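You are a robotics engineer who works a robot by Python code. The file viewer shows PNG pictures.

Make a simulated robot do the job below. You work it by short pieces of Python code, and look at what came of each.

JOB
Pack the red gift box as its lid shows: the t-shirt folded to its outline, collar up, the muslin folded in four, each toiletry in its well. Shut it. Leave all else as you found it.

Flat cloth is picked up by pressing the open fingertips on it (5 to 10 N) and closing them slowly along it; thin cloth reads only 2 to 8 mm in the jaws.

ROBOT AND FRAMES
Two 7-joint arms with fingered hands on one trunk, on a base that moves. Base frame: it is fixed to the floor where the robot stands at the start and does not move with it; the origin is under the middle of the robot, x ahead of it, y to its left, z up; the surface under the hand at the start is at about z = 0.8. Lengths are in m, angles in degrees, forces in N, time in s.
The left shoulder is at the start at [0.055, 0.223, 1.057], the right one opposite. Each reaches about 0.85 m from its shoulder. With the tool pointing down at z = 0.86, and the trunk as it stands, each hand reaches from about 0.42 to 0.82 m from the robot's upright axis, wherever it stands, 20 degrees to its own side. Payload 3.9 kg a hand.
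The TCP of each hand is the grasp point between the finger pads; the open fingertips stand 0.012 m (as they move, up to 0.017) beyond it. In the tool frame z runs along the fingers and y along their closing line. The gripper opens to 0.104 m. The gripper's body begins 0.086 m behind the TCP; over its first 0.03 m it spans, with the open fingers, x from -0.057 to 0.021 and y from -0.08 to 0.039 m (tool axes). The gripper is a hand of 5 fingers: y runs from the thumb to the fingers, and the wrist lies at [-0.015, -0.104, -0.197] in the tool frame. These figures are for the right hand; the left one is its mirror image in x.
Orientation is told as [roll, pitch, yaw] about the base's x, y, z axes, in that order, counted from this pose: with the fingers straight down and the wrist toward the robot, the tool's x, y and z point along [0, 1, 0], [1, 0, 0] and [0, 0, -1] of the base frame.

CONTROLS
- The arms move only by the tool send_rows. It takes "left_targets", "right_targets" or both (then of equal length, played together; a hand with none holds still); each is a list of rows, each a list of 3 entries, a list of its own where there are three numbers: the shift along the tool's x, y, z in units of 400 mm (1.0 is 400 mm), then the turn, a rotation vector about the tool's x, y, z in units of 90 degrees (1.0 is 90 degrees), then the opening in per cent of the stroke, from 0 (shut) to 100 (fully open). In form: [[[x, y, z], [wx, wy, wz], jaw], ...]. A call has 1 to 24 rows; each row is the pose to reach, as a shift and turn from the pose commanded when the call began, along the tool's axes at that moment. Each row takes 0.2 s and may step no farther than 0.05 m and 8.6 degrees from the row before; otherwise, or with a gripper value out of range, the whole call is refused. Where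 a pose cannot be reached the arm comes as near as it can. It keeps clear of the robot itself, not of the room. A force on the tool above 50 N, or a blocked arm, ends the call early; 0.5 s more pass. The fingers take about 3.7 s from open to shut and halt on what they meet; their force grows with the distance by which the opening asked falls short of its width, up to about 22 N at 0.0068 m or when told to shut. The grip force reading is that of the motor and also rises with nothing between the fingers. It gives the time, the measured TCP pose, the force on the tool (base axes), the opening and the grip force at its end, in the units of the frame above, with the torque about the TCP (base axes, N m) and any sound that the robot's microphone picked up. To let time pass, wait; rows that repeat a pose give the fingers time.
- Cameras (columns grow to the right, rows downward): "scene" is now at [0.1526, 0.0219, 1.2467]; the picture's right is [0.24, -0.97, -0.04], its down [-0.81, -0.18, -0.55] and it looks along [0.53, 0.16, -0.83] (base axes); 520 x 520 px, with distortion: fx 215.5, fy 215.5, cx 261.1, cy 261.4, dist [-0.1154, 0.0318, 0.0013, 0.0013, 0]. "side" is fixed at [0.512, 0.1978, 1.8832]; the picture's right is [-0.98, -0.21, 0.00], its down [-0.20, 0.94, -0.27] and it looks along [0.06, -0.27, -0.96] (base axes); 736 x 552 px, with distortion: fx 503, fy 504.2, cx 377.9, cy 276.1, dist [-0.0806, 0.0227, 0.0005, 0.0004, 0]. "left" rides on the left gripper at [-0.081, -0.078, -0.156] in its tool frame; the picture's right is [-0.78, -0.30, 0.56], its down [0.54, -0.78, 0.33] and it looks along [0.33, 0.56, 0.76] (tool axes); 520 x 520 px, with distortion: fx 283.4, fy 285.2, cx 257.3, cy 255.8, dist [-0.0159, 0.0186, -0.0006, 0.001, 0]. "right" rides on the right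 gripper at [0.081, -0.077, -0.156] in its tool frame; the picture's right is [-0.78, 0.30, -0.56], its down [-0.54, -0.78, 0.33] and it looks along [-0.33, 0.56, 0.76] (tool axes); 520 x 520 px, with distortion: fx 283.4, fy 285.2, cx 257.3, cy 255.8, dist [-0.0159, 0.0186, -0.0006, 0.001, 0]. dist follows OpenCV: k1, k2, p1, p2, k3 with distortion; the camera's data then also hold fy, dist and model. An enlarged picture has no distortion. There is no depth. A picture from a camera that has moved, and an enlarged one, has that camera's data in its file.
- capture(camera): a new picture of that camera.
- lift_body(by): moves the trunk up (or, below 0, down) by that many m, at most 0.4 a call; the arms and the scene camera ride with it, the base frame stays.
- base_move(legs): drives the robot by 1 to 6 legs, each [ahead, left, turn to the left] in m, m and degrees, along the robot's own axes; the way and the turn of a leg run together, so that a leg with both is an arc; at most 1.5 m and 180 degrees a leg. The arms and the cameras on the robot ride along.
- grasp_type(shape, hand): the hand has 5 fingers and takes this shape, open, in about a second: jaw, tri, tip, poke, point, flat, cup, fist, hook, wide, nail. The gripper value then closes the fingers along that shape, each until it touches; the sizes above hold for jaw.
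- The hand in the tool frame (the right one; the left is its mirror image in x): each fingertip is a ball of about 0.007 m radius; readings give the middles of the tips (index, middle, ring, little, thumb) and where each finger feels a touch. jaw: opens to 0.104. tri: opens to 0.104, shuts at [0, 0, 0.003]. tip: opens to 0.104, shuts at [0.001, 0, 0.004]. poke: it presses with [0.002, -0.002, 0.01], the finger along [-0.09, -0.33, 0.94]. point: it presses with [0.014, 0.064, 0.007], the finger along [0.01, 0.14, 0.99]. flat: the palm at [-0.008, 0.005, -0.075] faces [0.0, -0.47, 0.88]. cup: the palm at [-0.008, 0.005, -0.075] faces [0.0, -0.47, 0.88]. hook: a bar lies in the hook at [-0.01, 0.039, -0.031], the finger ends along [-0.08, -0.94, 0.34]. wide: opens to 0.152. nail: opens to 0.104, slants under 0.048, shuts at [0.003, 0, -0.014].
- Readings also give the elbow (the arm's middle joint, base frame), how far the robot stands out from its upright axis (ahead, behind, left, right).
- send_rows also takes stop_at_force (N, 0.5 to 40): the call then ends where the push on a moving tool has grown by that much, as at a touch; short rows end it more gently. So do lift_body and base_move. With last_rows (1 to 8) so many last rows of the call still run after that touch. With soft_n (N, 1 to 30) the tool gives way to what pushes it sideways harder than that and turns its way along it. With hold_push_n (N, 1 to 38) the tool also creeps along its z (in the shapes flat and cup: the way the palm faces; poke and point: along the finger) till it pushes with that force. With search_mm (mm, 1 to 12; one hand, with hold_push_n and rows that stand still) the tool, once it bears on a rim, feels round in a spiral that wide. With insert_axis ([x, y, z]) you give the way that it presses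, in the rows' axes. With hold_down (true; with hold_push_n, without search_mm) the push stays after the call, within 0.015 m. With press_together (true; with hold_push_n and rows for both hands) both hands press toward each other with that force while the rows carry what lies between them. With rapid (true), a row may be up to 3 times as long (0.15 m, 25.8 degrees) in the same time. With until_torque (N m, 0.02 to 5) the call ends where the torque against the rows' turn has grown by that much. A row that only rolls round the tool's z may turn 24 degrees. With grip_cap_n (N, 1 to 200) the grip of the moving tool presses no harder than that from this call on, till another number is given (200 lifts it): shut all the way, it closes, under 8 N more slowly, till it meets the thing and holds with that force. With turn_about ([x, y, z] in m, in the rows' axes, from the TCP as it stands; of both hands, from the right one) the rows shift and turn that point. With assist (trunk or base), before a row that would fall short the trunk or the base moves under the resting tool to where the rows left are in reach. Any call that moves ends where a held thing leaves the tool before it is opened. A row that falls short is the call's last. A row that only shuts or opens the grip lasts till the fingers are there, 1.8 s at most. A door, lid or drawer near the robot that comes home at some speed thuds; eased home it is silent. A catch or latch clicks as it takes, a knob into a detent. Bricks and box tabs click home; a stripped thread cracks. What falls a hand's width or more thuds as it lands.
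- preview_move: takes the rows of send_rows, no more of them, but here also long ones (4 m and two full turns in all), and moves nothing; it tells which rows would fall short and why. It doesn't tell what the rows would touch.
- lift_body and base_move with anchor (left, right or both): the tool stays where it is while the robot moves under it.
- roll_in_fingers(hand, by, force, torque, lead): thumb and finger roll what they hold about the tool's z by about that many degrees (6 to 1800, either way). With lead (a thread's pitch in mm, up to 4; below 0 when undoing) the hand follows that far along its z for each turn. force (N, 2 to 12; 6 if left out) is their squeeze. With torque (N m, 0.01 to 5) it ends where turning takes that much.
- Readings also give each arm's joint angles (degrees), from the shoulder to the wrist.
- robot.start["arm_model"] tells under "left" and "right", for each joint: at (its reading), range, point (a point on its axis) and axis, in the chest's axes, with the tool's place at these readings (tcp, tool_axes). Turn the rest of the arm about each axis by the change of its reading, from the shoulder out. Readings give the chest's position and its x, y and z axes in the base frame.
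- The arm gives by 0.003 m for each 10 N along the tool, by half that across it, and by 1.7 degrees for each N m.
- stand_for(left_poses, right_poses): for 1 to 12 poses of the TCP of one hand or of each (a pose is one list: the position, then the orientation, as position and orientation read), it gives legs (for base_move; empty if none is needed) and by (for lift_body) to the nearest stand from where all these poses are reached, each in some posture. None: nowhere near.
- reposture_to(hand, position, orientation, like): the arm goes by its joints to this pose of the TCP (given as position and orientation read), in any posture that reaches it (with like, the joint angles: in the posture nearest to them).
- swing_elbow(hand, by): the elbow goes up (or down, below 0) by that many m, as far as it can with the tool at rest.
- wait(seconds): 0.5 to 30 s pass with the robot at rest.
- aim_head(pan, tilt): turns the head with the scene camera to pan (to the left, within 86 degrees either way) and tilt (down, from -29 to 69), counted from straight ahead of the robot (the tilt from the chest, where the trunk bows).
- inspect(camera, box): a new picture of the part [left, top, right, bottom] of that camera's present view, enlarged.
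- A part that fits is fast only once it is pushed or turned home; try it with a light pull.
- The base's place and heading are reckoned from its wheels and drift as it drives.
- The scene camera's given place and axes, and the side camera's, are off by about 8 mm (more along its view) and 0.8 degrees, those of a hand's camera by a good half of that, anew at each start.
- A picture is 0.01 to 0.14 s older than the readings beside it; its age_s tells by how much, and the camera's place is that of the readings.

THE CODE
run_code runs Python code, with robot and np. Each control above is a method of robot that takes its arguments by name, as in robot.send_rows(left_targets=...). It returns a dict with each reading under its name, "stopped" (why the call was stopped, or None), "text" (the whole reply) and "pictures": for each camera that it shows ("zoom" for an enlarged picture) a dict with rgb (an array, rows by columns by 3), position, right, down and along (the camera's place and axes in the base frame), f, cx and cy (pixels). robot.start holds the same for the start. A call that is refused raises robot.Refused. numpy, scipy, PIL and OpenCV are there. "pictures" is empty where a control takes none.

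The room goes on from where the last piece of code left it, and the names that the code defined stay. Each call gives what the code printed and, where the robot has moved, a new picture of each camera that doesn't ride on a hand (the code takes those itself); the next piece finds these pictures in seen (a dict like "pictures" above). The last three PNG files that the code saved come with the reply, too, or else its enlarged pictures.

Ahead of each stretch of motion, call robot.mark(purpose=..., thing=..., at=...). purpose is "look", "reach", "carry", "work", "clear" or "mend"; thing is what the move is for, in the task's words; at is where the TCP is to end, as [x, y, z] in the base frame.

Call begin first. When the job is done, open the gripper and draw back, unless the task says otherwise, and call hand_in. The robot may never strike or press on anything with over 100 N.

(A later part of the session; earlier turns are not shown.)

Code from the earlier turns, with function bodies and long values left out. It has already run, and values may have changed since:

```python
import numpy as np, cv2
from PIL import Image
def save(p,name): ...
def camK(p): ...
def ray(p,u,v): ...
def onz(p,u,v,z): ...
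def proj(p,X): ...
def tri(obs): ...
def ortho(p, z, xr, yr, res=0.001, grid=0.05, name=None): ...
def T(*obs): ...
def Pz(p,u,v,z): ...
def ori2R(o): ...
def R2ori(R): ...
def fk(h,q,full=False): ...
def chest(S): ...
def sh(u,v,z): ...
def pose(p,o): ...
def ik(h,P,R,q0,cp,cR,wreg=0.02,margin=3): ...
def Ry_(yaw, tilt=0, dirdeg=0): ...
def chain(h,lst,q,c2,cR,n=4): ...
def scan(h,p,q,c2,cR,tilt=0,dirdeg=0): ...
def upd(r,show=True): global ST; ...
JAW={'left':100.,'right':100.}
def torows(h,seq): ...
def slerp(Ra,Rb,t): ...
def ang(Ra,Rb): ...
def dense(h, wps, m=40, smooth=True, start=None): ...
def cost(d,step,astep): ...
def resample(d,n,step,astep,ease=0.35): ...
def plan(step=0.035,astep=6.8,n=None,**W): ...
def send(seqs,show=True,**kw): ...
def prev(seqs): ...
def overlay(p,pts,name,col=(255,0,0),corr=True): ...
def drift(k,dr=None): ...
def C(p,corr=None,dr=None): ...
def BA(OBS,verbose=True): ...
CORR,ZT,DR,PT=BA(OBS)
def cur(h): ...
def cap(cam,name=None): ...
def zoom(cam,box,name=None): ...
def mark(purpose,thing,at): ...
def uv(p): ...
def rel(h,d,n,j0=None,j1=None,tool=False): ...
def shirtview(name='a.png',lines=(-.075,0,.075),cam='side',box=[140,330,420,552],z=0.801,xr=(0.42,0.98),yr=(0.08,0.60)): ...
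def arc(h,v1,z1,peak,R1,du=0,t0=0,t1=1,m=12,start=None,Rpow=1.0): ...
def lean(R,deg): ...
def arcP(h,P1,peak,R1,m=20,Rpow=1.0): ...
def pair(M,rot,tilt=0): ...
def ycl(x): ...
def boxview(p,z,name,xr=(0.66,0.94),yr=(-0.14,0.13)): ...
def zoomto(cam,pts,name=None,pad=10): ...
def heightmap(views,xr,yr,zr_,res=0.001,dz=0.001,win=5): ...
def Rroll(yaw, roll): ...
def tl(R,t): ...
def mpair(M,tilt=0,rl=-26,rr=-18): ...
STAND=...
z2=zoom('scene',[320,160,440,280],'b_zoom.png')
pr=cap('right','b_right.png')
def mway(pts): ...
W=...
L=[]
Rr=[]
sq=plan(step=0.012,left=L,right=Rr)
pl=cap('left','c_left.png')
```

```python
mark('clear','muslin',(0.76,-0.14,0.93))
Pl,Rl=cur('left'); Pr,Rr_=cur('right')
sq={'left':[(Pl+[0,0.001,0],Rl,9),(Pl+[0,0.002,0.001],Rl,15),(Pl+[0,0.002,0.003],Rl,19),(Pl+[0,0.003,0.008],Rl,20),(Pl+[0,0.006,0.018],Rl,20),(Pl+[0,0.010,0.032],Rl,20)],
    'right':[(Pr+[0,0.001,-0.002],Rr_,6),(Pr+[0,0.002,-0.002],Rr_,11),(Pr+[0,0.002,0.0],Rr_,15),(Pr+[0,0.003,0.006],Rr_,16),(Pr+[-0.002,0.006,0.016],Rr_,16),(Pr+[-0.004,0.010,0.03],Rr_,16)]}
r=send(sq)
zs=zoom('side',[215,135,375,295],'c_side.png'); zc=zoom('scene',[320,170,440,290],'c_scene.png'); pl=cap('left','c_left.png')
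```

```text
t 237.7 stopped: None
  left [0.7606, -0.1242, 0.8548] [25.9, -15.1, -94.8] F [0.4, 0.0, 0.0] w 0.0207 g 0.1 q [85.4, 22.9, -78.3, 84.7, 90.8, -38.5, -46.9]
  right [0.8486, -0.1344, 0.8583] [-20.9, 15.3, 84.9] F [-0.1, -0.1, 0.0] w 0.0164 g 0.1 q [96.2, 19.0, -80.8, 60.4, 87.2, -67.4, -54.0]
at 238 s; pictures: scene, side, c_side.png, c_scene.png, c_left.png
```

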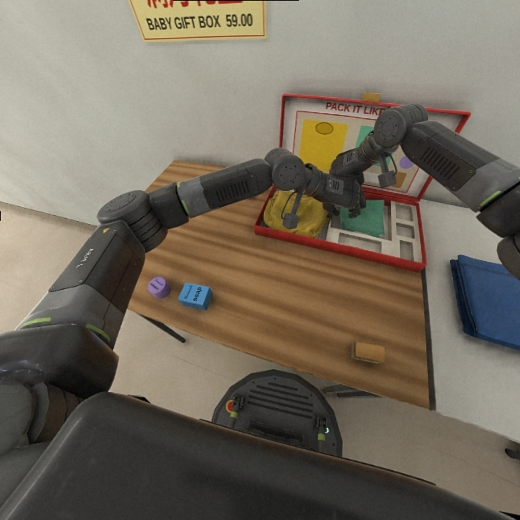

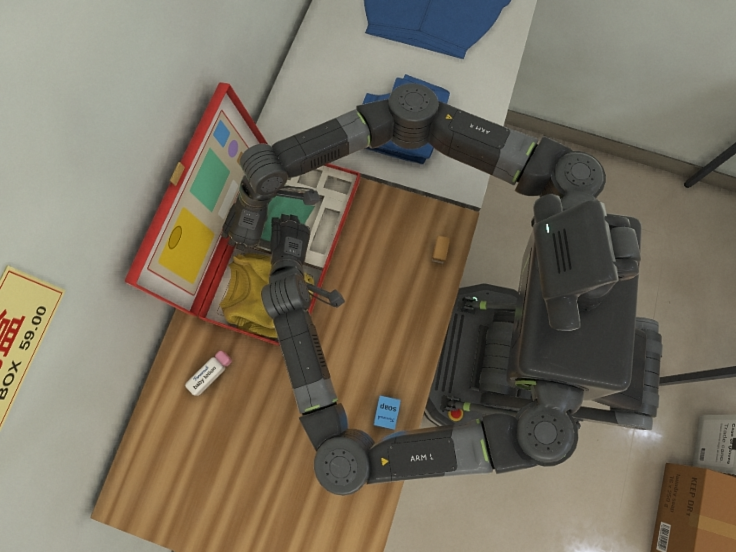

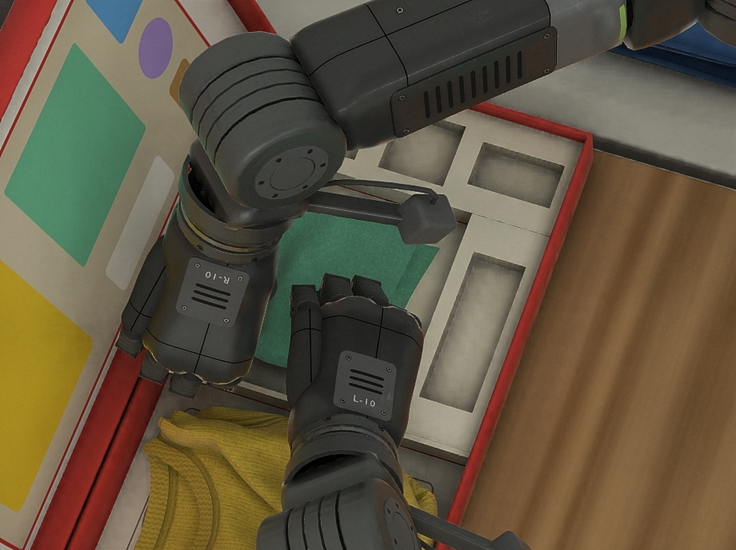

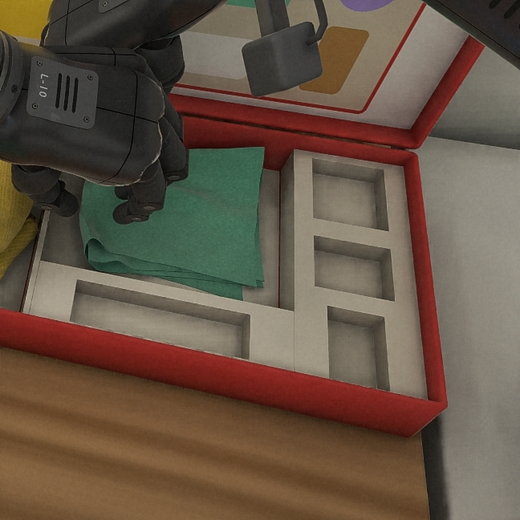

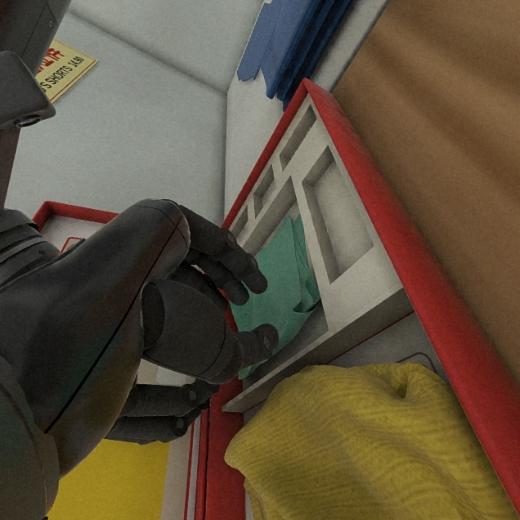

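```python
mark('clear','muslin',(0.78,0.2,0.96))
Pl,Rl=cur('left'); Pr,Rr_=cur('right')
W=dict(left=[(Pl+[-0.005,0.02,0.05],Rl,22),(np.array([0.76,0.02,0.96]),Ry_(-75,10,180),30),(np.array([0.78,0.22,0.96]),Ry_(-40,8,180),40)],
       right=[(Pr+[-0.015,-0.005,0.04],Rr_,20),(np.array([0.78,-0.20,0.96]),Rroll(75,-10),25),(np.array([0.68,-0.28,0.98]),Ry_(45),30)])
sq=plan(step=0.04,**W); print(len(sq['left'])); r=prev(sq)
```

```text
11
every row is in reach
left fingertips at the last pose, as now bent (base frame): [[0.788, 0.207, 0.957], [0.799, 0.22, 0.959], [0.809, 0.232, 0.964], [0.818, 0.242, 0.978], [0.764, 0.235, 0.955]]
right fingertips at the last pose, as now bent (base frame): [[0.685, -0.262, 0.976], [0.697, -0.274, 0.976], [0.709, -0.285, 0.98], [0.721, -0.294, 0.992], [0.667, -0.288, 0.977]]
at 238 s; pictures: scene, side
```

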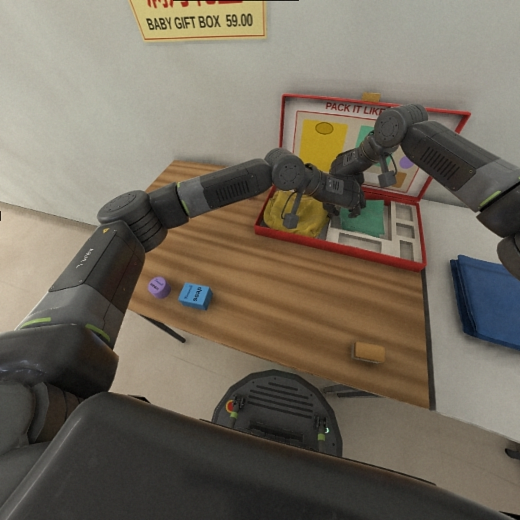

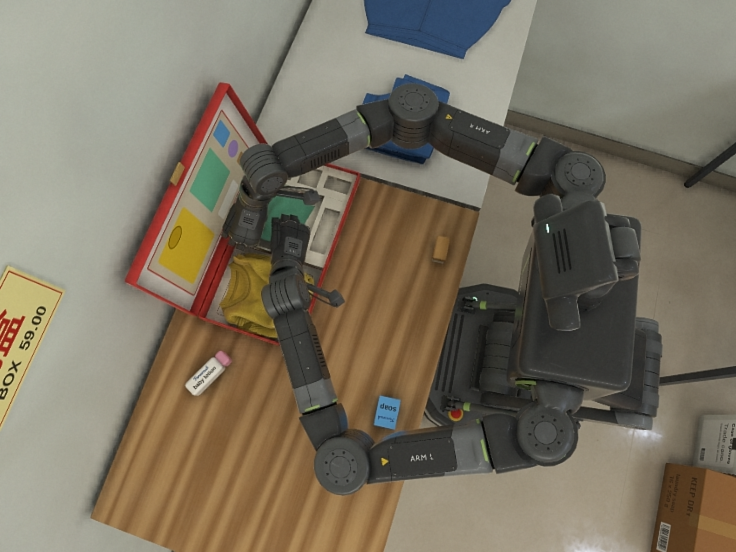

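```python
r=send(sq)
zs=zoom('side',[190,170,360,370],'c_side.png'); zc=zoom('scene',[250,165,430,280],'c_scene.png'); pl=cap('left','c_left.png'); pr=cap('right')
```

```text
t 240.4 stopped: None
  left [0.7784, 0.2244, 0.9597] [5.1, -6.2, -40.4] F [0.5, -0.7, -0.4] w 0.0417 g 0.1 q [102.9, 57.7, -79.0, 88.6, 94.2, -60.8, -11.0]
  right [0.6781, -0.2774, 0.9803] [0.2, 0.2, 44.9] F [-0.3, 0.0, -0.2] w 0.0304 g 0.0 q [102.3, 61.0, -71.1, 105.4, 96.9, -73.5, 1.2]
at 240 s; pictures: scene, side, c_side.png, c_scene.png, c_left.png
```

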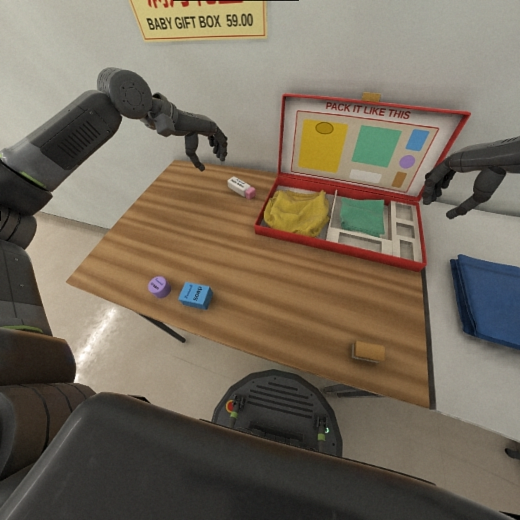

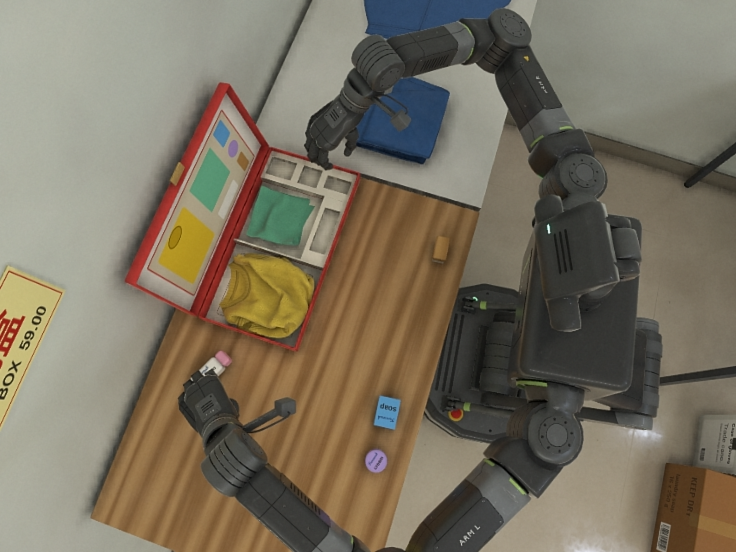

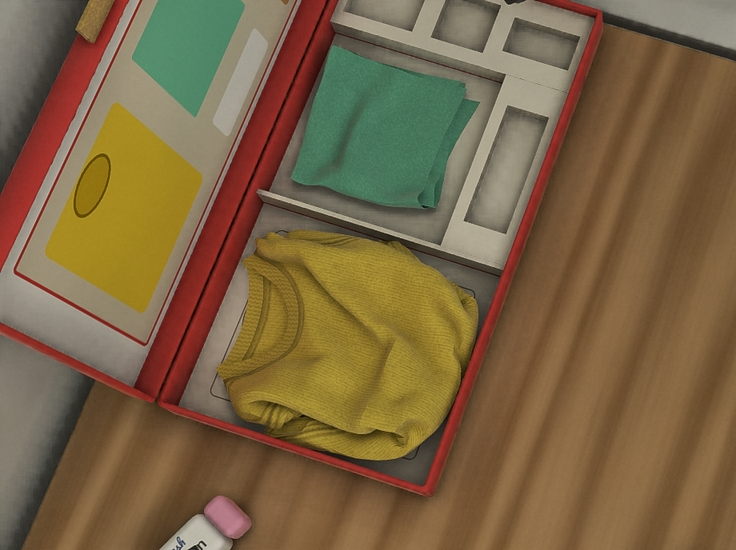

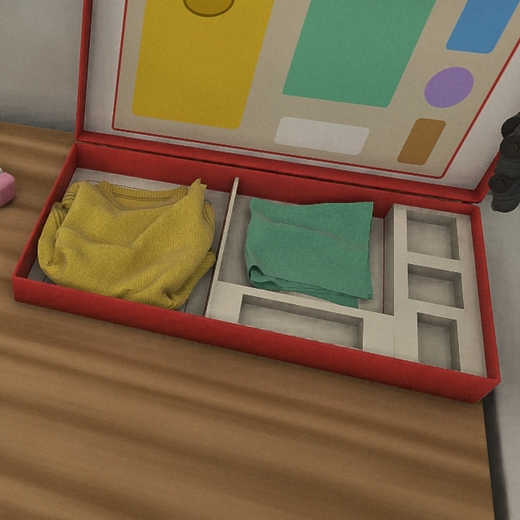

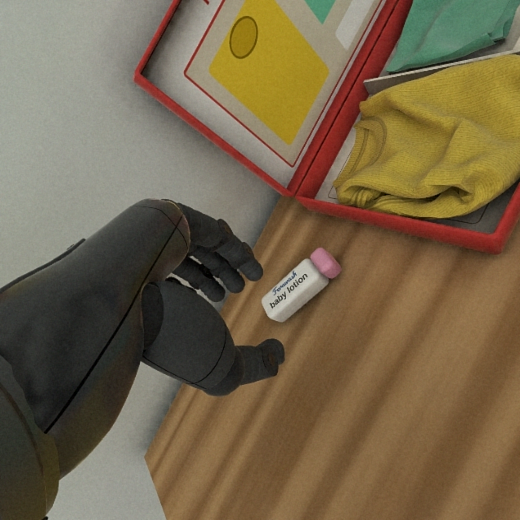

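```python
zs=zoom('side',[205,235,325,355]); zc=zoom('scene',[250,165,345,260],'d_scene.png')
boxview(zs,0.82,'d_box.png')
zl=zoom('left',[325,35,520,230],'d_left.png')
```

```text
at 240 s; pictures: d_scene.png, d_box.png, d_left.png
```

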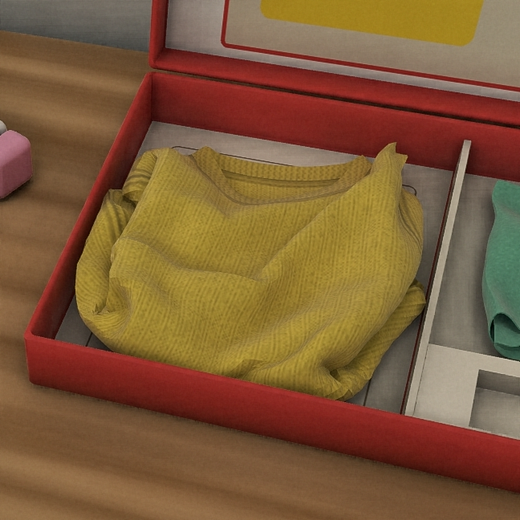

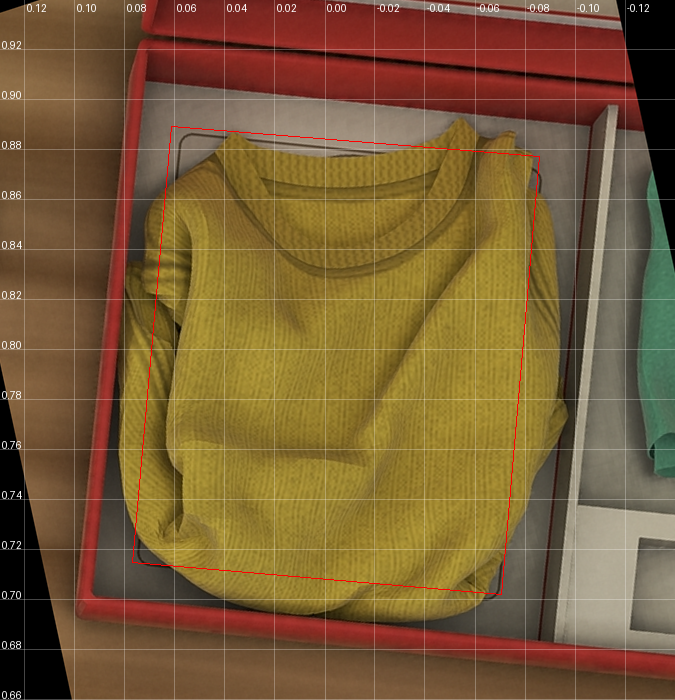

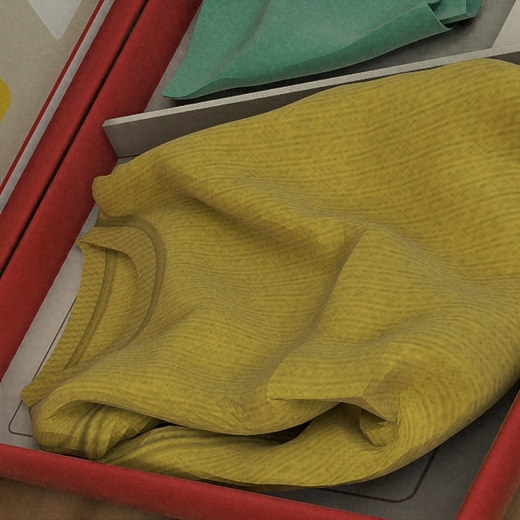

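```python
import matplotlib; matplotlib.use('Agg')
```

```text
Traceback (most recent call last):
  File "code117", line 2, in <module>
    import matplotlib; matplotlib.use('Agg')
    ^^^^^^^^^^^^^^^^^
ModuleNotFoundError: No module named 'matplotlib'
at 240 s; pictures: none, as the robot has not moved
```

```python
zl=zoom('left',[320,20,520,240])
xs,ys,H,S=heightmap([zs,zc,zl],(0.68,0.90),(-0.11,0.10),(0.80,0.865))
np.set_printoptions(linewidth=200)
print('     ',np.round(ys[5::15],3))
for i in range(5,len(xs),12): print('%.3f'%xs[i],np.round((H[i,5::15]-0.802)*1000).astype(int))
im=cv2.applyColorMap(np.clip((H-0.80)/0.06*255,0,255).astype(np.uint8),cv2.COLORMAP_JET)[:,:,::-1]
Image.fromarray(im).resize((630,660)).save('hm.png')
```

```text
[ 0.095  0.08   0.065  0.05   0.035  0.02   0.005 -0.01  -0.025 -0.04  -0.055 -0.07  -0.085 -0.1  ]
0.895 [ 3  6 47 -2 -2 -2 -2 -2 -2  0  3 32 -1 -1]
0.883 [13  5 16  0  0 -2 -2 -2 -2  0  6 23 25  3]
0.871 [-2  4 16  2  6  1 -1 -1  0  0 10 10 26 10]
0.859 [ 5 46 26  7 15 13  1  1  2 10 14 34 17 13]
0.847 [ 3 31 27 30 26 62 62  5  5 15 15 36 35 15]
0.835 [ 5 32 24 33 28 35 11 18 18 26 36 37 22 17]
0.823 [ 3 32 17 34 33 25 36 20 32 33 38 39 17 21]
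0.811 [ 5 31 20 34 35 28 27 24 32 33 37 39 39 22]
0.799 [ 5 30 31 37 34 32 30 26 31 34 31 39 38 22]
0.787 [ 6 30 30 31 29 30 20  4 32 36 29 37 37 22]
0.775 [ 9 29 31 33 28 27 28 30 34 26 27 36 36 23]
0.763 [32 28 32 44 35 33 34 31 34 23 27 51 37 23]
0.751 [32 28 33 46 39 36 36 35 35 21 36 48 41 23]
0.739 [32 26 47 46 43 38 37 35 31 -1 42 43 49 22]
0.727 [32 26 46 47 45 38 37 60 32 34 37 -2  2 22]
0.715 [32 26 17 48 49 38 24 23  9  5 44 -2 20 19]
0.703 [30 29 27 26  4 28 18 24 26 35 23 35 18 17]
0.691 [-2 -2 30  1 -2 28 -2 28 28 28 26  5 23 22]
at 240 s; pictures: hm.png
```

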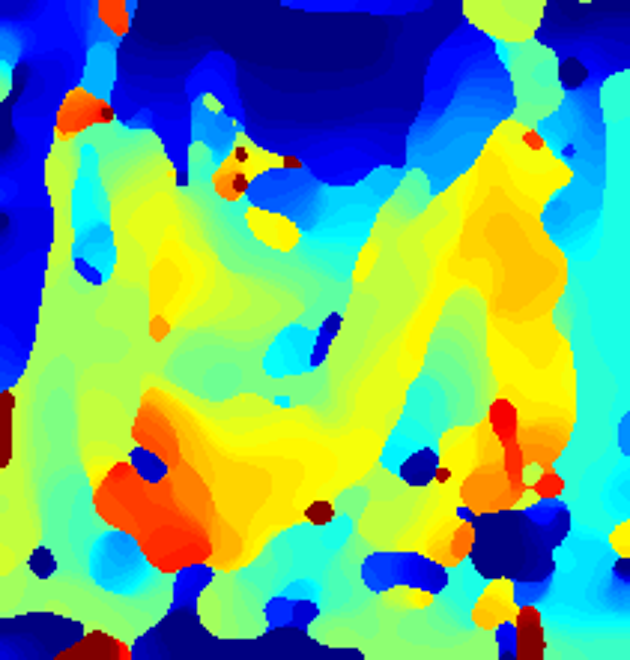

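```python
import os,glob
fs=sorted(glob.glob('*.png'),key=os.path.getmtime); print(os.getcwd(),fs)
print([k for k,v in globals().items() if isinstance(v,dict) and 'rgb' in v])
print(PT)
p0=dict(robot.start['pictures']['side']); p0['cam']='side'
try:
    ortho(C(p0),0.80,(0.38,0.95),(-0.15,0.75),res=0.001,grid=0.05,name='start.png')
except Exception as e: print(e, p0.keys())
```

```text
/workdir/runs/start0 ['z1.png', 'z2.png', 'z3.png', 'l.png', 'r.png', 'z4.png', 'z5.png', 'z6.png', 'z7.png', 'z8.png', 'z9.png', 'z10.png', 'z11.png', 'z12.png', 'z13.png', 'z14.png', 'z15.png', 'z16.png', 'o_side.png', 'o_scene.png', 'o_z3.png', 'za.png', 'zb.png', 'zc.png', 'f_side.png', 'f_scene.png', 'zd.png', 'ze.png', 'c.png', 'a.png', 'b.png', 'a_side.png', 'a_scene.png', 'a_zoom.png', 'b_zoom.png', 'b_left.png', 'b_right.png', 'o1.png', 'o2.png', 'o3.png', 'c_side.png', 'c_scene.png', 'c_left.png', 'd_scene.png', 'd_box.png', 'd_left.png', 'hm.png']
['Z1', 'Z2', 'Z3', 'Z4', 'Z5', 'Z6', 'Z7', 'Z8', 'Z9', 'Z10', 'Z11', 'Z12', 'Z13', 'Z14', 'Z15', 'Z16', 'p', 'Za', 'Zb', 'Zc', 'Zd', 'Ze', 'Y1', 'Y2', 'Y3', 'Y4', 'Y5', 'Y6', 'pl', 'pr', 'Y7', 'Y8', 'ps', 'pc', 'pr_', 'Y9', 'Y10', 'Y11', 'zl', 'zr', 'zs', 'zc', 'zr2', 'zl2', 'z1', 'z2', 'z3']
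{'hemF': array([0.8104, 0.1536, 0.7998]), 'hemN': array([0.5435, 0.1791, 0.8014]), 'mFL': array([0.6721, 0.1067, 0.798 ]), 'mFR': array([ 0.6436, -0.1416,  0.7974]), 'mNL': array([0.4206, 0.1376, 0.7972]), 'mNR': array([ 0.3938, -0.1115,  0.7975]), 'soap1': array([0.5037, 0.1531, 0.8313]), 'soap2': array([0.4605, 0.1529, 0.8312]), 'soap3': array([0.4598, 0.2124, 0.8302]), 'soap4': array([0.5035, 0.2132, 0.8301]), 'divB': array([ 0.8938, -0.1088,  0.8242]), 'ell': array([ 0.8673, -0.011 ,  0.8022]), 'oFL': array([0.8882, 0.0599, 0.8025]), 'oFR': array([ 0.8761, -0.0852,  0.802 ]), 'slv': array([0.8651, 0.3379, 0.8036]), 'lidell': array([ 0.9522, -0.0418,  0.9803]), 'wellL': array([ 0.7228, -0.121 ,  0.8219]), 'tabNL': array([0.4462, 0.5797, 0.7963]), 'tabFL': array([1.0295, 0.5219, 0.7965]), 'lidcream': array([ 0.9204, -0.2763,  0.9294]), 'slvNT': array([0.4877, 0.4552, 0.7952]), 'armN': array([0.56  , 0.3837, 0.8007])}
at 240 s; pictures: start.png
```

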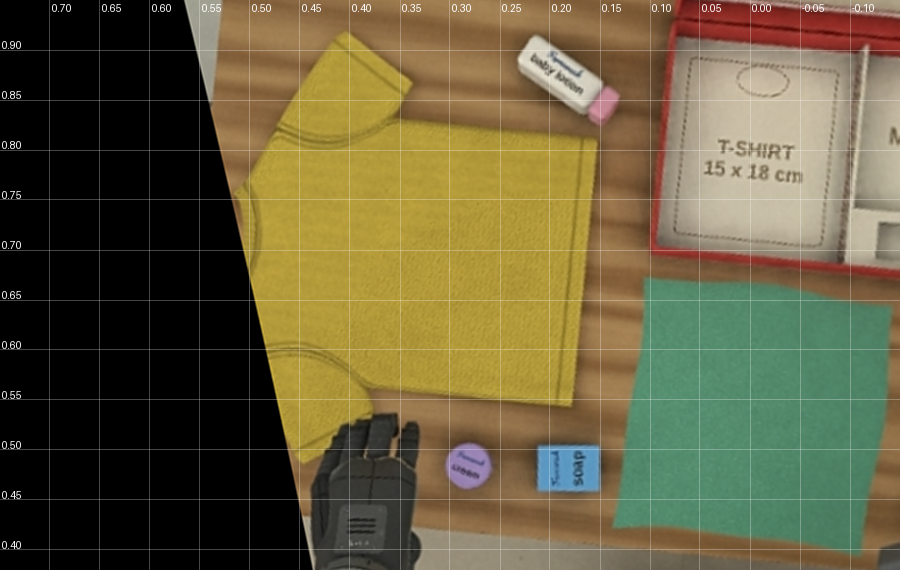

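```python
a=zoom('scene',[300,190,345,240],'e1.png'); b=zoom('side',[255,240,325,295],'e2.png'); c=zoom('side',[210,295,305,350],'e3.png')
```

```text
at 240 s; pictures: e1.png, e2.png, e3.png
```

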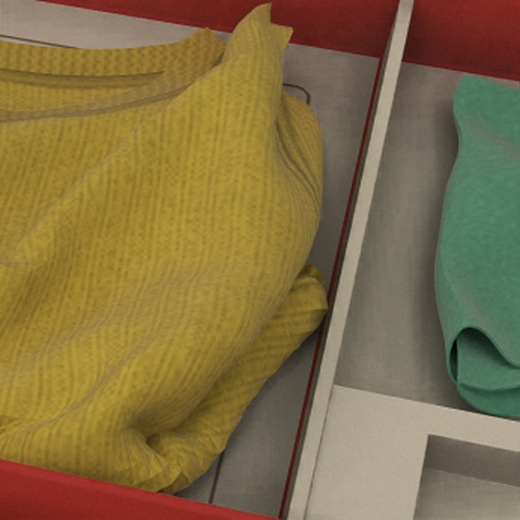

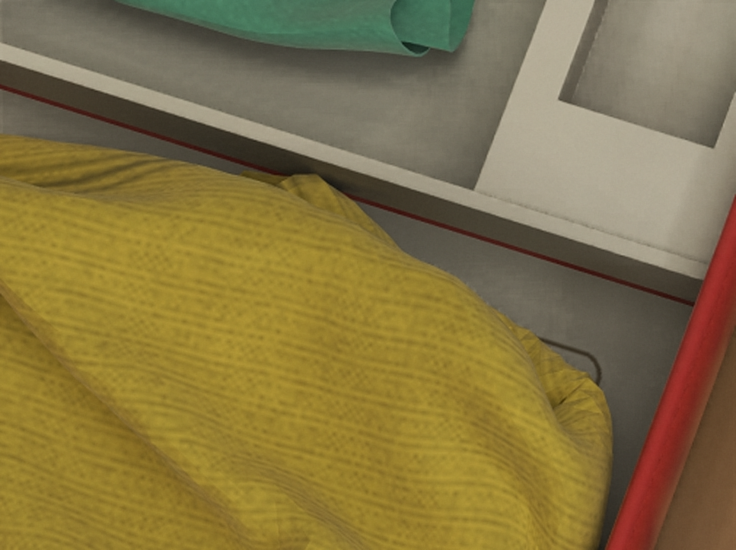

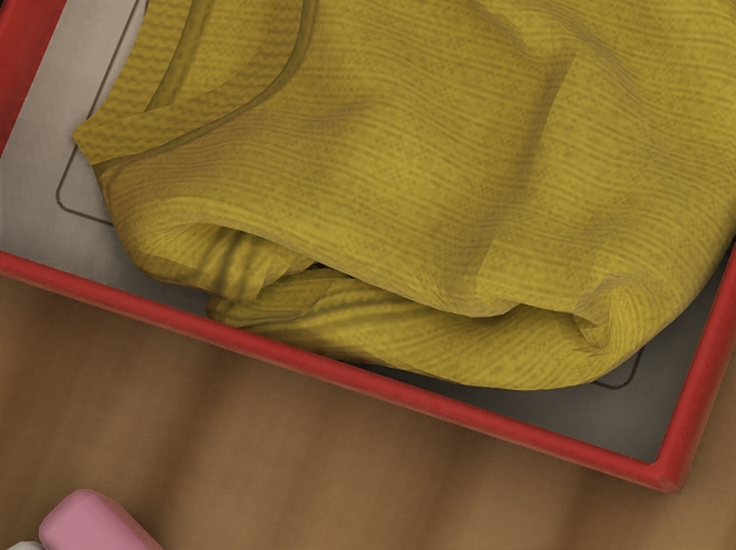

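```python
print('R corner',T((a,328,308),(b,318,175)))
print('R corner2',T((a,312,265),(b,243,173)))
print('R corner3',T((a,322,283),(b,292,176)))
print('R fold pit',T((a,147,440),(b,555,402)))
print('R shoulder tip',T((zc,396,141),(zl,*np.array([0,0])+[108,198])))
# divider left face at floor, wall
for uv in [(0,87),(300,176),(692,303)]: print('div foot',Pz(b,*uv,0.802))
for uv in [(0,60),(400,185),(703,279)]: print('div top L',Pz(b,*uv,0.824))
for uv in [(0,251),(300,348),(655,464)]: print('left wall inner top',Pz(c,*uv,0.836))
for uv in [(208,312),(240,329),(330,355),(450,383),(520,390),(600,380)]: print('left roll',Pz(c,*uv,0.815))
for uv in [(130,270),(175,200),(330,275),(455,315),(520,304),(590,320)]: print('top edge',Pz(c,*uv,0.835))
print('outline',Pz(c,58,205,0.802),Pz(c,620,387,0.802),Pz(b,598,357,0.802))
print(robot.start.keys())
```

```text
R corner (array([ 0.7751, -0.0994,  0.8114]), [0.0002, 0.0002])
R corner2 (array([ 0.7914, -0.0952,  0.8116]), [0.0009, 0.0009])
R corner3 (array([ 0.7795, -0.0966,  0.8162]), [0.0001, 0.0001])
R fold pit (array([ 0.7074, -0.0553,  0.8239]), [0.0007, 0.0007])
R shoulder tip (array([ 0.8986, -0.0765,  0.8213]), [0.0046, 0.0046])
div foot [ 0.8535 -0.1071  0.802 ]
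div foot [ 0.7813 -0.1008  0.802 ]
div foot [ 0.6873 -0.0903  0.802 ]
div top L [ 0.8483 -0.1069  0.824 ]
div top L [ 0.7535 -0.0973  0.824 ]
div top L [ 0.6826 -0.0902  0.824 ]
left wall inner top [0.8913 0.0755 0.836 ]
left wall inner top [0.8024 0.0843 0.836 ]
left wall inner top [0.6986 0.0949 0.836 ]
left roll [0.8365 0.0775 0.815 ]
left roll [0.8263 0.0803 0.815 ]
left roll [0.7995 0.0821 0.815 ]
left roll [0.7644 0.0827 0.815 ]
left roll [0.7447 0.0805 0.815 ]
left roll [0.7235 0.0731 0.815 ]
top edge [0.8548 0.073  0.835 ]
top edge [0.8483 0.0514 0.835 ]
top edge [0.8002 0.0628 0.835 ]
top edge [0.7633 0.0664 0.835 ]
top edge [0.7465 0.0596 0.835 ]
top edge [0.7264 0.0599 0.835 ]
outline [0.8914 0.0551 0.802 ] [0.72   0.0723 0.802 ] [ 0.7049 -0.0735  0.802 ]
dict_keys(['stopped', 'text', 'time', 'left_position', 'left_orientation', 'left_contact_force', 'left_wrist_torque', 'left_gripper_width', 'left_grasp_force', 'left_shape', 'left_fingertips', 'left_joint angles', 'left_elbow', 'right_position', 'right_orientation', 'right_contact_force', 'right_wrist_torque', 'right_gripper_width', 'right_grasp_force', 'right_shape', 'right_fingertips', 'right_joint angles', 'right_elbow', 'trunk travel left (down, up)', 'robot x, y, heading', 'stands out', 'chest position', 'chest axes', 'head pan, tilt', 'pictures', 'arm_model'])
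at 240 s; pictures: none, as the robot has not moved
```

```python
mark('mend','t-shirt',(0.86,0.045,0.83))
r=robot.grasp_type(shape='tip',hand='left'); upd(r); print(r['text'])
P,R=cur('left'); Rz,t=drift(STAND)
print(np.round((np.array(r['left_fingertips'])+t-P)@R,4))
pl=cap('left','c_left.png'); zoom('scene',[140,90,250,190],'c_scene.png'); zoom('side',[165,350,305,470],'c_side.png')
```

```text
t 241.3 stopped: None
  left [0.7777, 0.2232, 0.9596] [5.2, -6.1, -40.5] F [0.3, -0.3, 0.1] w 0.0983 g 0.1 q [102.9, 57.7, -79.0, 88.9, 94.0, -60.7, -10.8]
  right [0.678, -0.2773, 0.9805] [0.2, 0.3, 45.0] F [-0.1, 0.0, -0.2] w 0.0304 g 0.1 q [102.3, 60.9, -71.1, 105.4, 96.9, -73.6, 1.2]
time: 241.3
left_position: [0.7777, 0.2232, 0.9596]
left_orientation: [5.2, -6.1, -40.5]
left_contact_force: [0.3, -0.3, 0.1]
left_wrist_torque: [0.05, 0.04, 0.01]
left_gripper_width: 0.0983
left_grasp_force: 0.1
left_shape: tip
left_fingertips: [[-0.0003, 0.0587, 0.0027], [0.0088, -0.0042, -0.045], [0.0242, -0.0078, -0.0499], [0.0361, -0.0083, -0.0573], [-0.0002, -0.058, 0.0026]]
left_joint angles: [102.9, 57.7, -79.0, 88.9, 94.0, -60.7, -10.8]
left_elbow: [0.418, 0.438, 1.072]
right_position: [0.678, -0.2773, 0.9805]
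right_orientation: [0.2, 0.3, 45.0]
right_contact_force: [-0.1, 0.0, -0.2]
right_wrist_torque: [0.03, -0.01, -0.02]
right_gripper_width: 0.0304
right_grasp_force: 0.1
right_shape: jaw
right_fingertips: [[0.0064, 0.0231, 0.0039], [-0.0108, 0.0224, 0.0044], [-0.0273, 0.0229, -0.0001], [-0.0423, 0.0251, -0.0112], [-0.0001, -0.0231, 0.0027]]
right_joint angles: [102.3, 60.9, -71.1, 105.4, 96.9, -73.6, 1.2]
right_elbow: [0.403, -0.551, 1.072]
trunk travel left (down, up): [-0.18, 0.211]
robot x, y, heading: [0.1727, -0.0517, 0.2]
stands out: [0.66, 0.42, 0.56, 0.57]
chest position: [0.1905, -0.0513, 1.0615]
chest axes: [[0.9868, 0.001, -0.1619], [-0.001, 1.0, -0.0001], [0.1619, 0.0003, 0.9868]]
head pan, tilt: [13.9, 47.3]
[[-0.7093 -0.5837  0.8391]
 [-0.7558 -0.5413  0.8876]
 [-0.7492 -0.5278  0.8946]
 [-0.7426 -0.5193  0.9036]
 [-0.7984 -0.5083  0.8392]]
at 241 s; pictures: scene, side, c_left.png, c_scene.png, c_side.png
```

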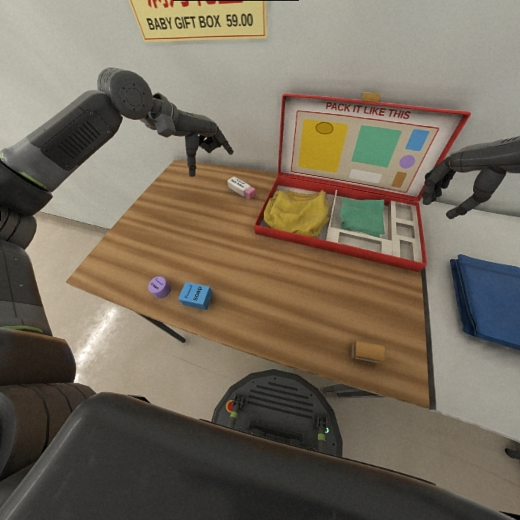

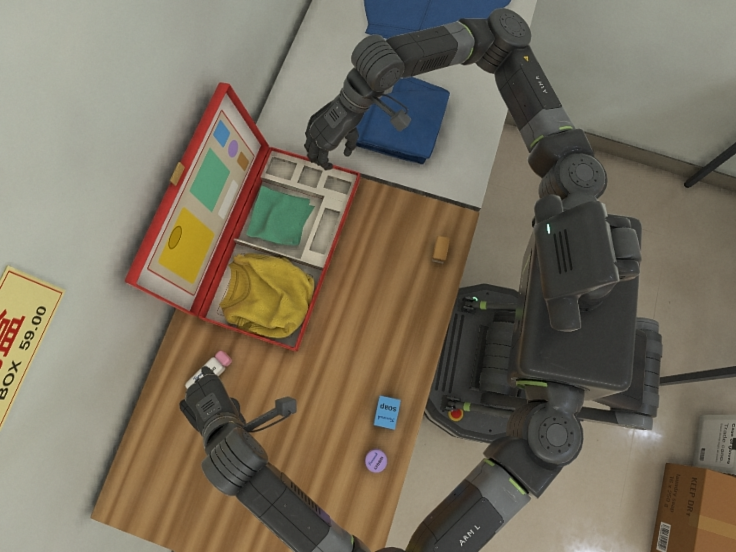

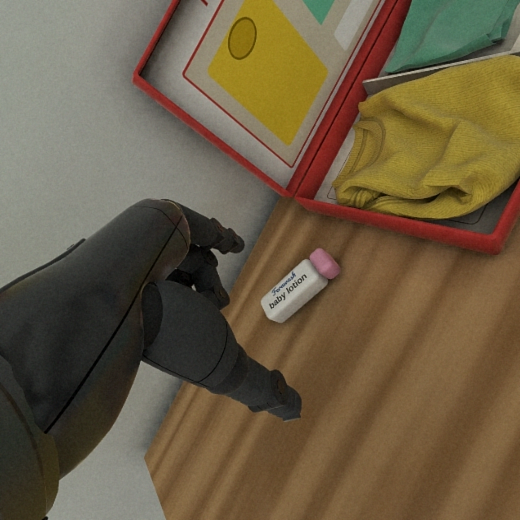

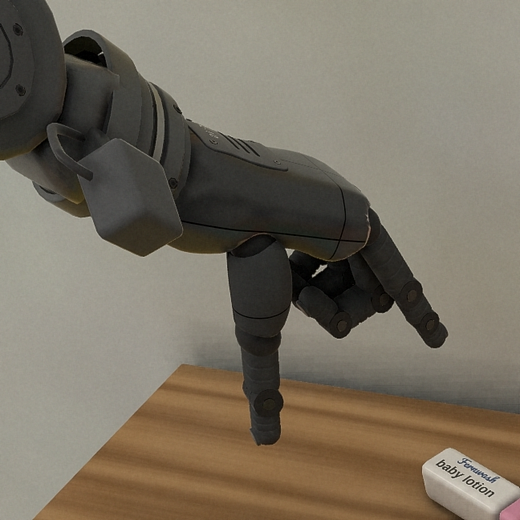

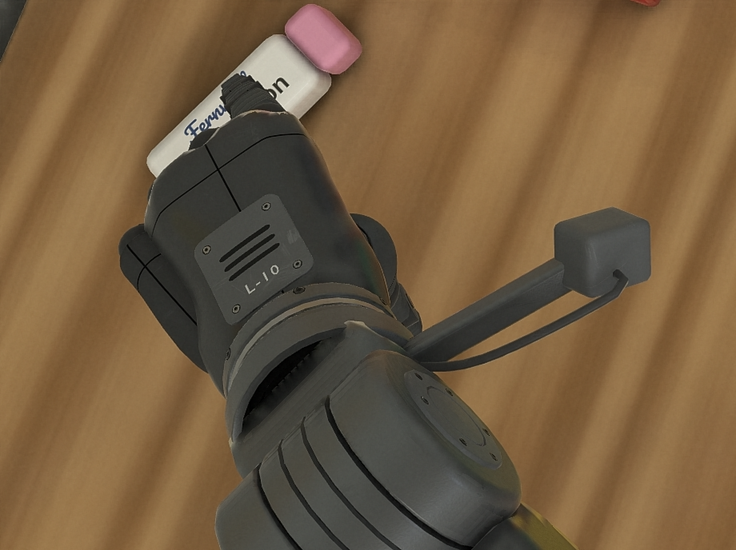

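```python
JAW['left']=100
r=robot.grasp_type(shape='tip',hand='right'); upd(r); JAW['right']=100
PL=np.array([0.861,0.056,0.82]); PR=np.array([0.859,-0.072,0.82])
RL=lean(Ry_(-22),-4); RR=lean(Ry_(38),-4)
W=dict(left=[(np.array([0.825,0.11,0.925]),RL,45),(PL+[-0.004,0,0.055],RL,25)],right=[(np.array([0.79,-0.14,0.93]),RR,45),(PR+[-0.004,0,0.055],RR,25)])
sq=plan(step=0.02,**W); print(len(sq['left']))
W2=dict(left=W['left']+[(PL,RL,25),(np.array([0.80,0.062,0.90]),Ry_(-26),0),(np.array([0.68,0.074,0.91]),Ry_(-38),0),(np.array([0.56,0.085,0.83]),Ry_(-52),0)],
        right=W['right']+[(PR,RR,25),(np.array([0.79,-0.066,0.90]),Ry_(38),0),(np.array([0.67,-0.054,0.91]),Ry_(42),0),(np.array([0.55,-0.043,0.83]),Ry_(46),0)])
r=robot.preview_move(left_targets=torows('left',W2['left']),right_targets=torows('right',W2['right'])); print(r['text'])
```

```text
t 242.2 stopped: None
  left [0.7777, 0.2231, 0.9595] [5.2, -6.1, -40.5] F [0.4, -0.3, 0.0] w 0.0967 g 0.0 q [102.9, 57.7, -79.0, 88.9, 94.0, -60.8, -10.8]
  right [0.678, -0.2773, 0.9804] [0.2, 0.3, 45.0] F [-0.2, -0.1, 0.0] w 0.0944 g 0.0 q [102.3, 60.9, -71.1, 105.4, 96.9, -73.6, 1.2]
15
every row is in reach
left fingertips at the last pose, as now bent (base frame): [[0.595, 0.041, 0.828], [0.564, 0.095, 0.877], [0.574, 0.108, 0.885], [0.583, 0.116, 0.892], [0.522, 0.133, 0.829]]
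right fingertips at the last pose, as now bent (base frame): [[0.589, 0.002, 0.828], [0.553, -0.048, 0.876], [0.561, -0.062, 0.882], [0.569, -0.072, 0.888], [0.507, -0.082, 0.828]]
at 242 s; pictures: scene, side
```

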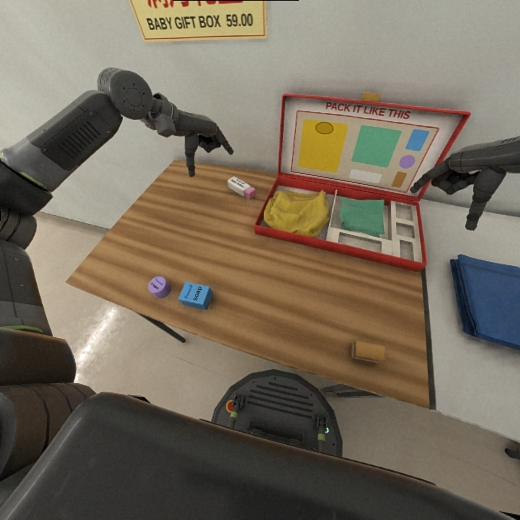

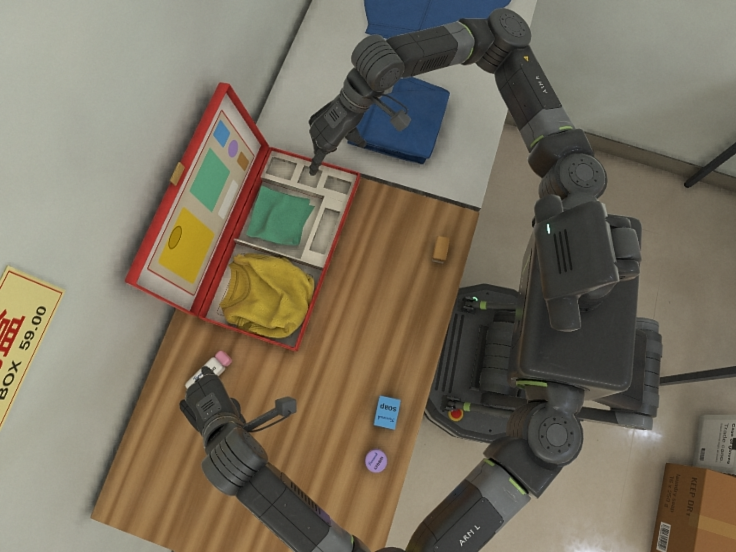

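```python
mark('reach','t-shirt shoulders',PL)
r=send(sq)
pl=cap('left','c_left.png'); pr=cap('right','c_right.png'); zc=zoom('scene',[250,150,360,260],'c_scene.png')
print(r['left_fingertips'],r['right_fingertips'])
```

```text
t 246.1 stopped: None
  left [0.8557, 0.0589, 0.8751] [0.0, -4.1, -21.9] F [0.4, 0.4, 0.0] w 0.0215 g 0.1 q [98.4, 29.8, -87.0, 75.2, 70.0, -55.1, 29.0]
  right [0.8537, -0.0682, 0.8758] [0.1, -4.1, 37.9] F [-0.2, -0.1, 0.0] w 0.0238 g 0.0 q [95.0, 18.2, -80.1, 65.3, 75.9, -55.4, 10.3]
[[-0.0008, 0.0155, 0.004], [0.0086, -0.0037, -0.0471], [0.0252, -0.0074, -0.0565], [0.0358, -0.0069, -0.0612], [0.0004, -0.0172, 0.0023]] [[0.0005, 0.0173, 0.0032], [-0.0086, -0.0043, -0.0467], [-0.0256, -0.0075, -0.0564], [-0.0364, -0.008, -0.0625], [0.0003, -0.0181, 0.0032]]
at 246 s; pictures: scene, side, c_left.png, c_right.png, c_scene.png
```

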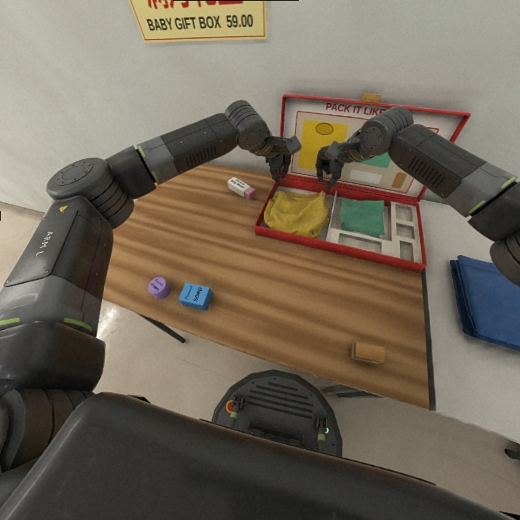

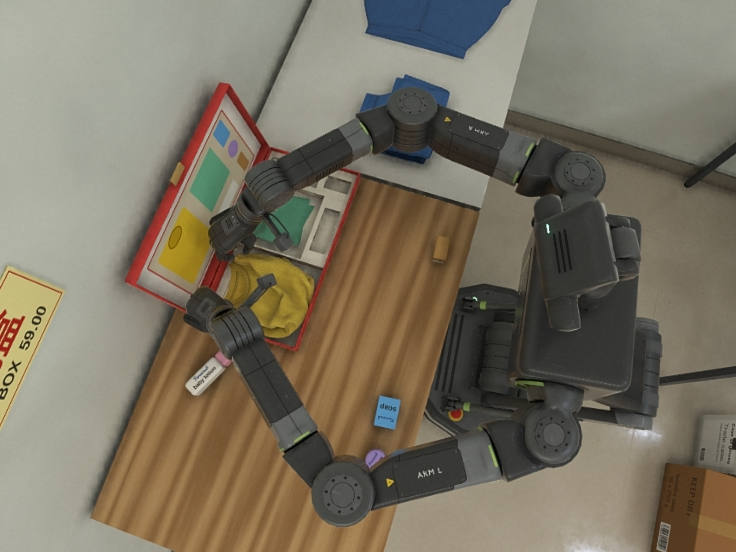

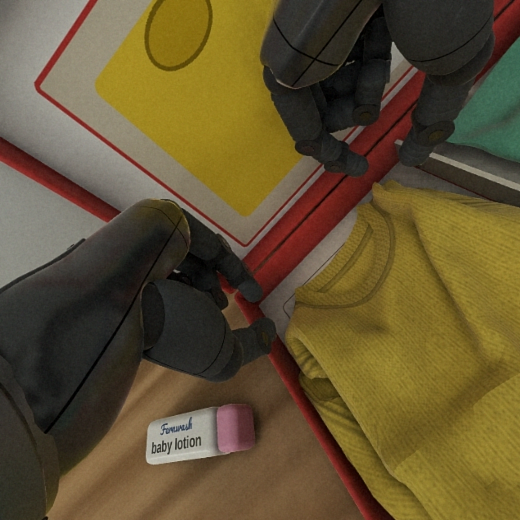

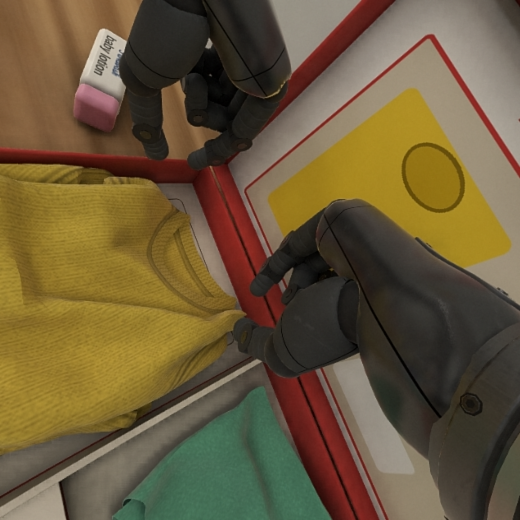

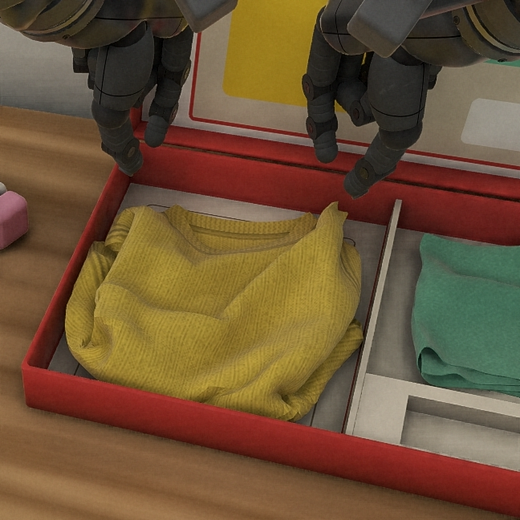

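```python
sq=plan(step=0.012,left=[(PL+[0,0,0.001],RL,26)],right=[(PR+[0,0,0.001],RR,26)])
r=send(sq)
pl=cap('left','c_left.png'); pr=cap('right','c_right.png'); zc=zoom('scene',[250,150,360,260],'c_scene.png')
```

```text
t 248.2 stopped: None
  left [0.859, 0.0587, 0.821] [0.0, -4.0, -21.9] F [0.2, -0.2, 0.3] w 0.023 g 0.0 q [93.9, 28.9, -89.1, 73.3, 66.8, -49.8, 30.0]
  right [0.8572, -0.069, 0.8209] [0.1, -4.1, 37.9] F [-0.2, 0.3, 0.5] w 0.0254 g 0.0 q [90.6, 17.7, -82.5, 63.4, 74.3, -49.8, 9.6]
at 248 s; pictures: scene, side, c_left.png, c_right.png, c_scene.png
```

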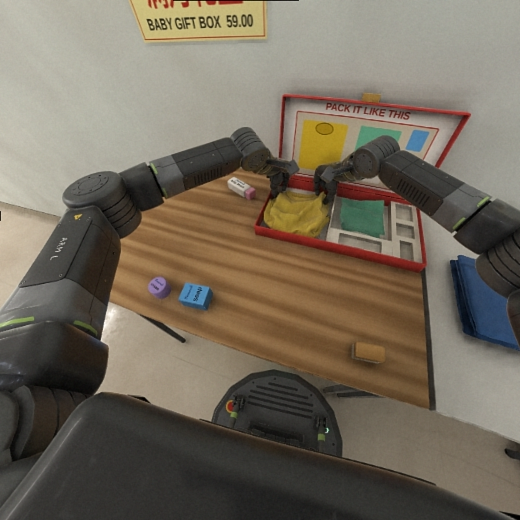

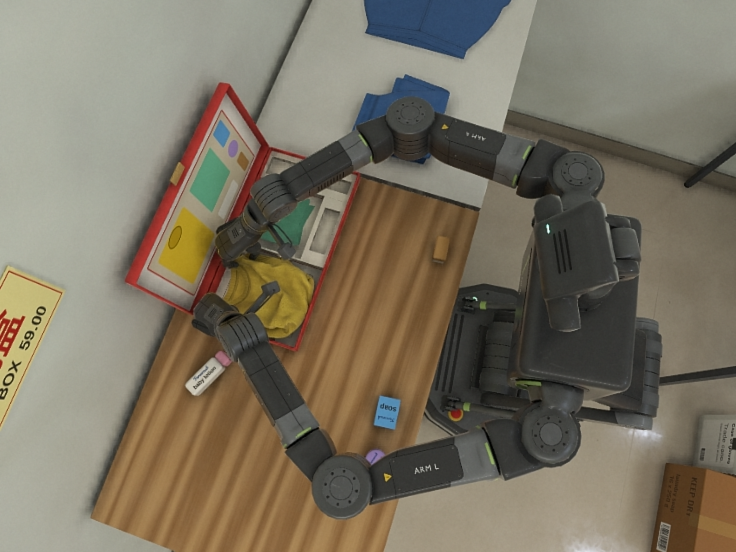

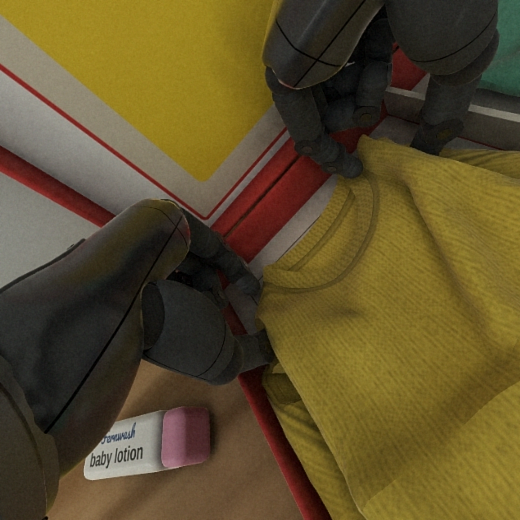

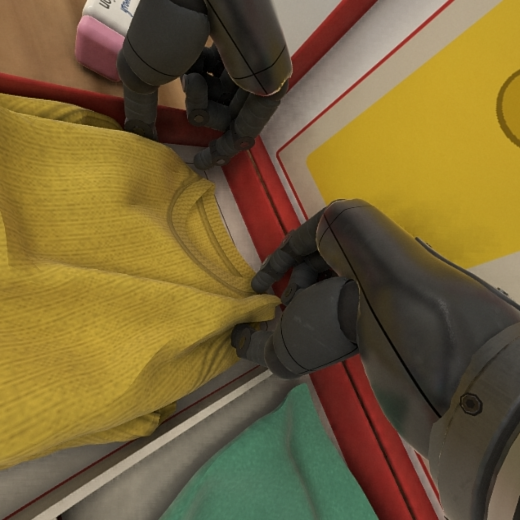

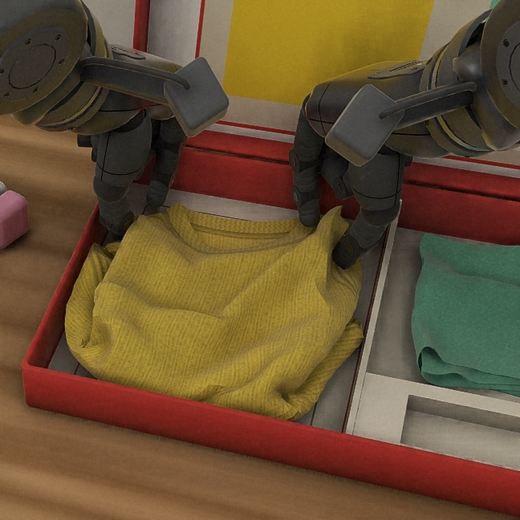

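```python
mark('work','t-shirt shoulders',PL)
RL2=lean(Ry_(-22),-2); RR2=lean(Ry_(38),-2)
js=[26,26,26,26,23,20,17,14,11,8,5,2,0,0]
dz=[-0.002,-0.004]+[-0.005]*12
sq={'left':[(PL+[0,0,d+0.001],RL2,j) for j,d in zip(js,dz)],'right':[(PR+[0,0,d+0.001],RR2,j) for j,d in zip(js,dz)]}
r=send(sq,hold_push_n=6)
pl=cap('left','c_left.png'); pr=cap('right','c_right.png'); zc=zoom('scene',[250,150,360,260],'c_scene.png')
```

```text
t 252.9 stopped: None
  left [0.8594, 0.0583, 0.8157] [-0.2, -2.2, -21.8] F [-1.4, 0.5, 5.9] w 0.0062 g 22.1 q [93.5, 27.5, -88.8, 70.5, 68.7, -50.9, 27.7]
  right [0.8567, -0.0687, 0.8173] [-0.3, -2.0, 38.4] F [-1.2, -1.3, 5.2] w 0.0059 g 21.8 q [90.8, 15.9, -82.5, 60.3, 75.6, -51.8, 7.0]
at 253 s; pictures: scene, side, c_left.png, c_right.png, c_scene.png
```

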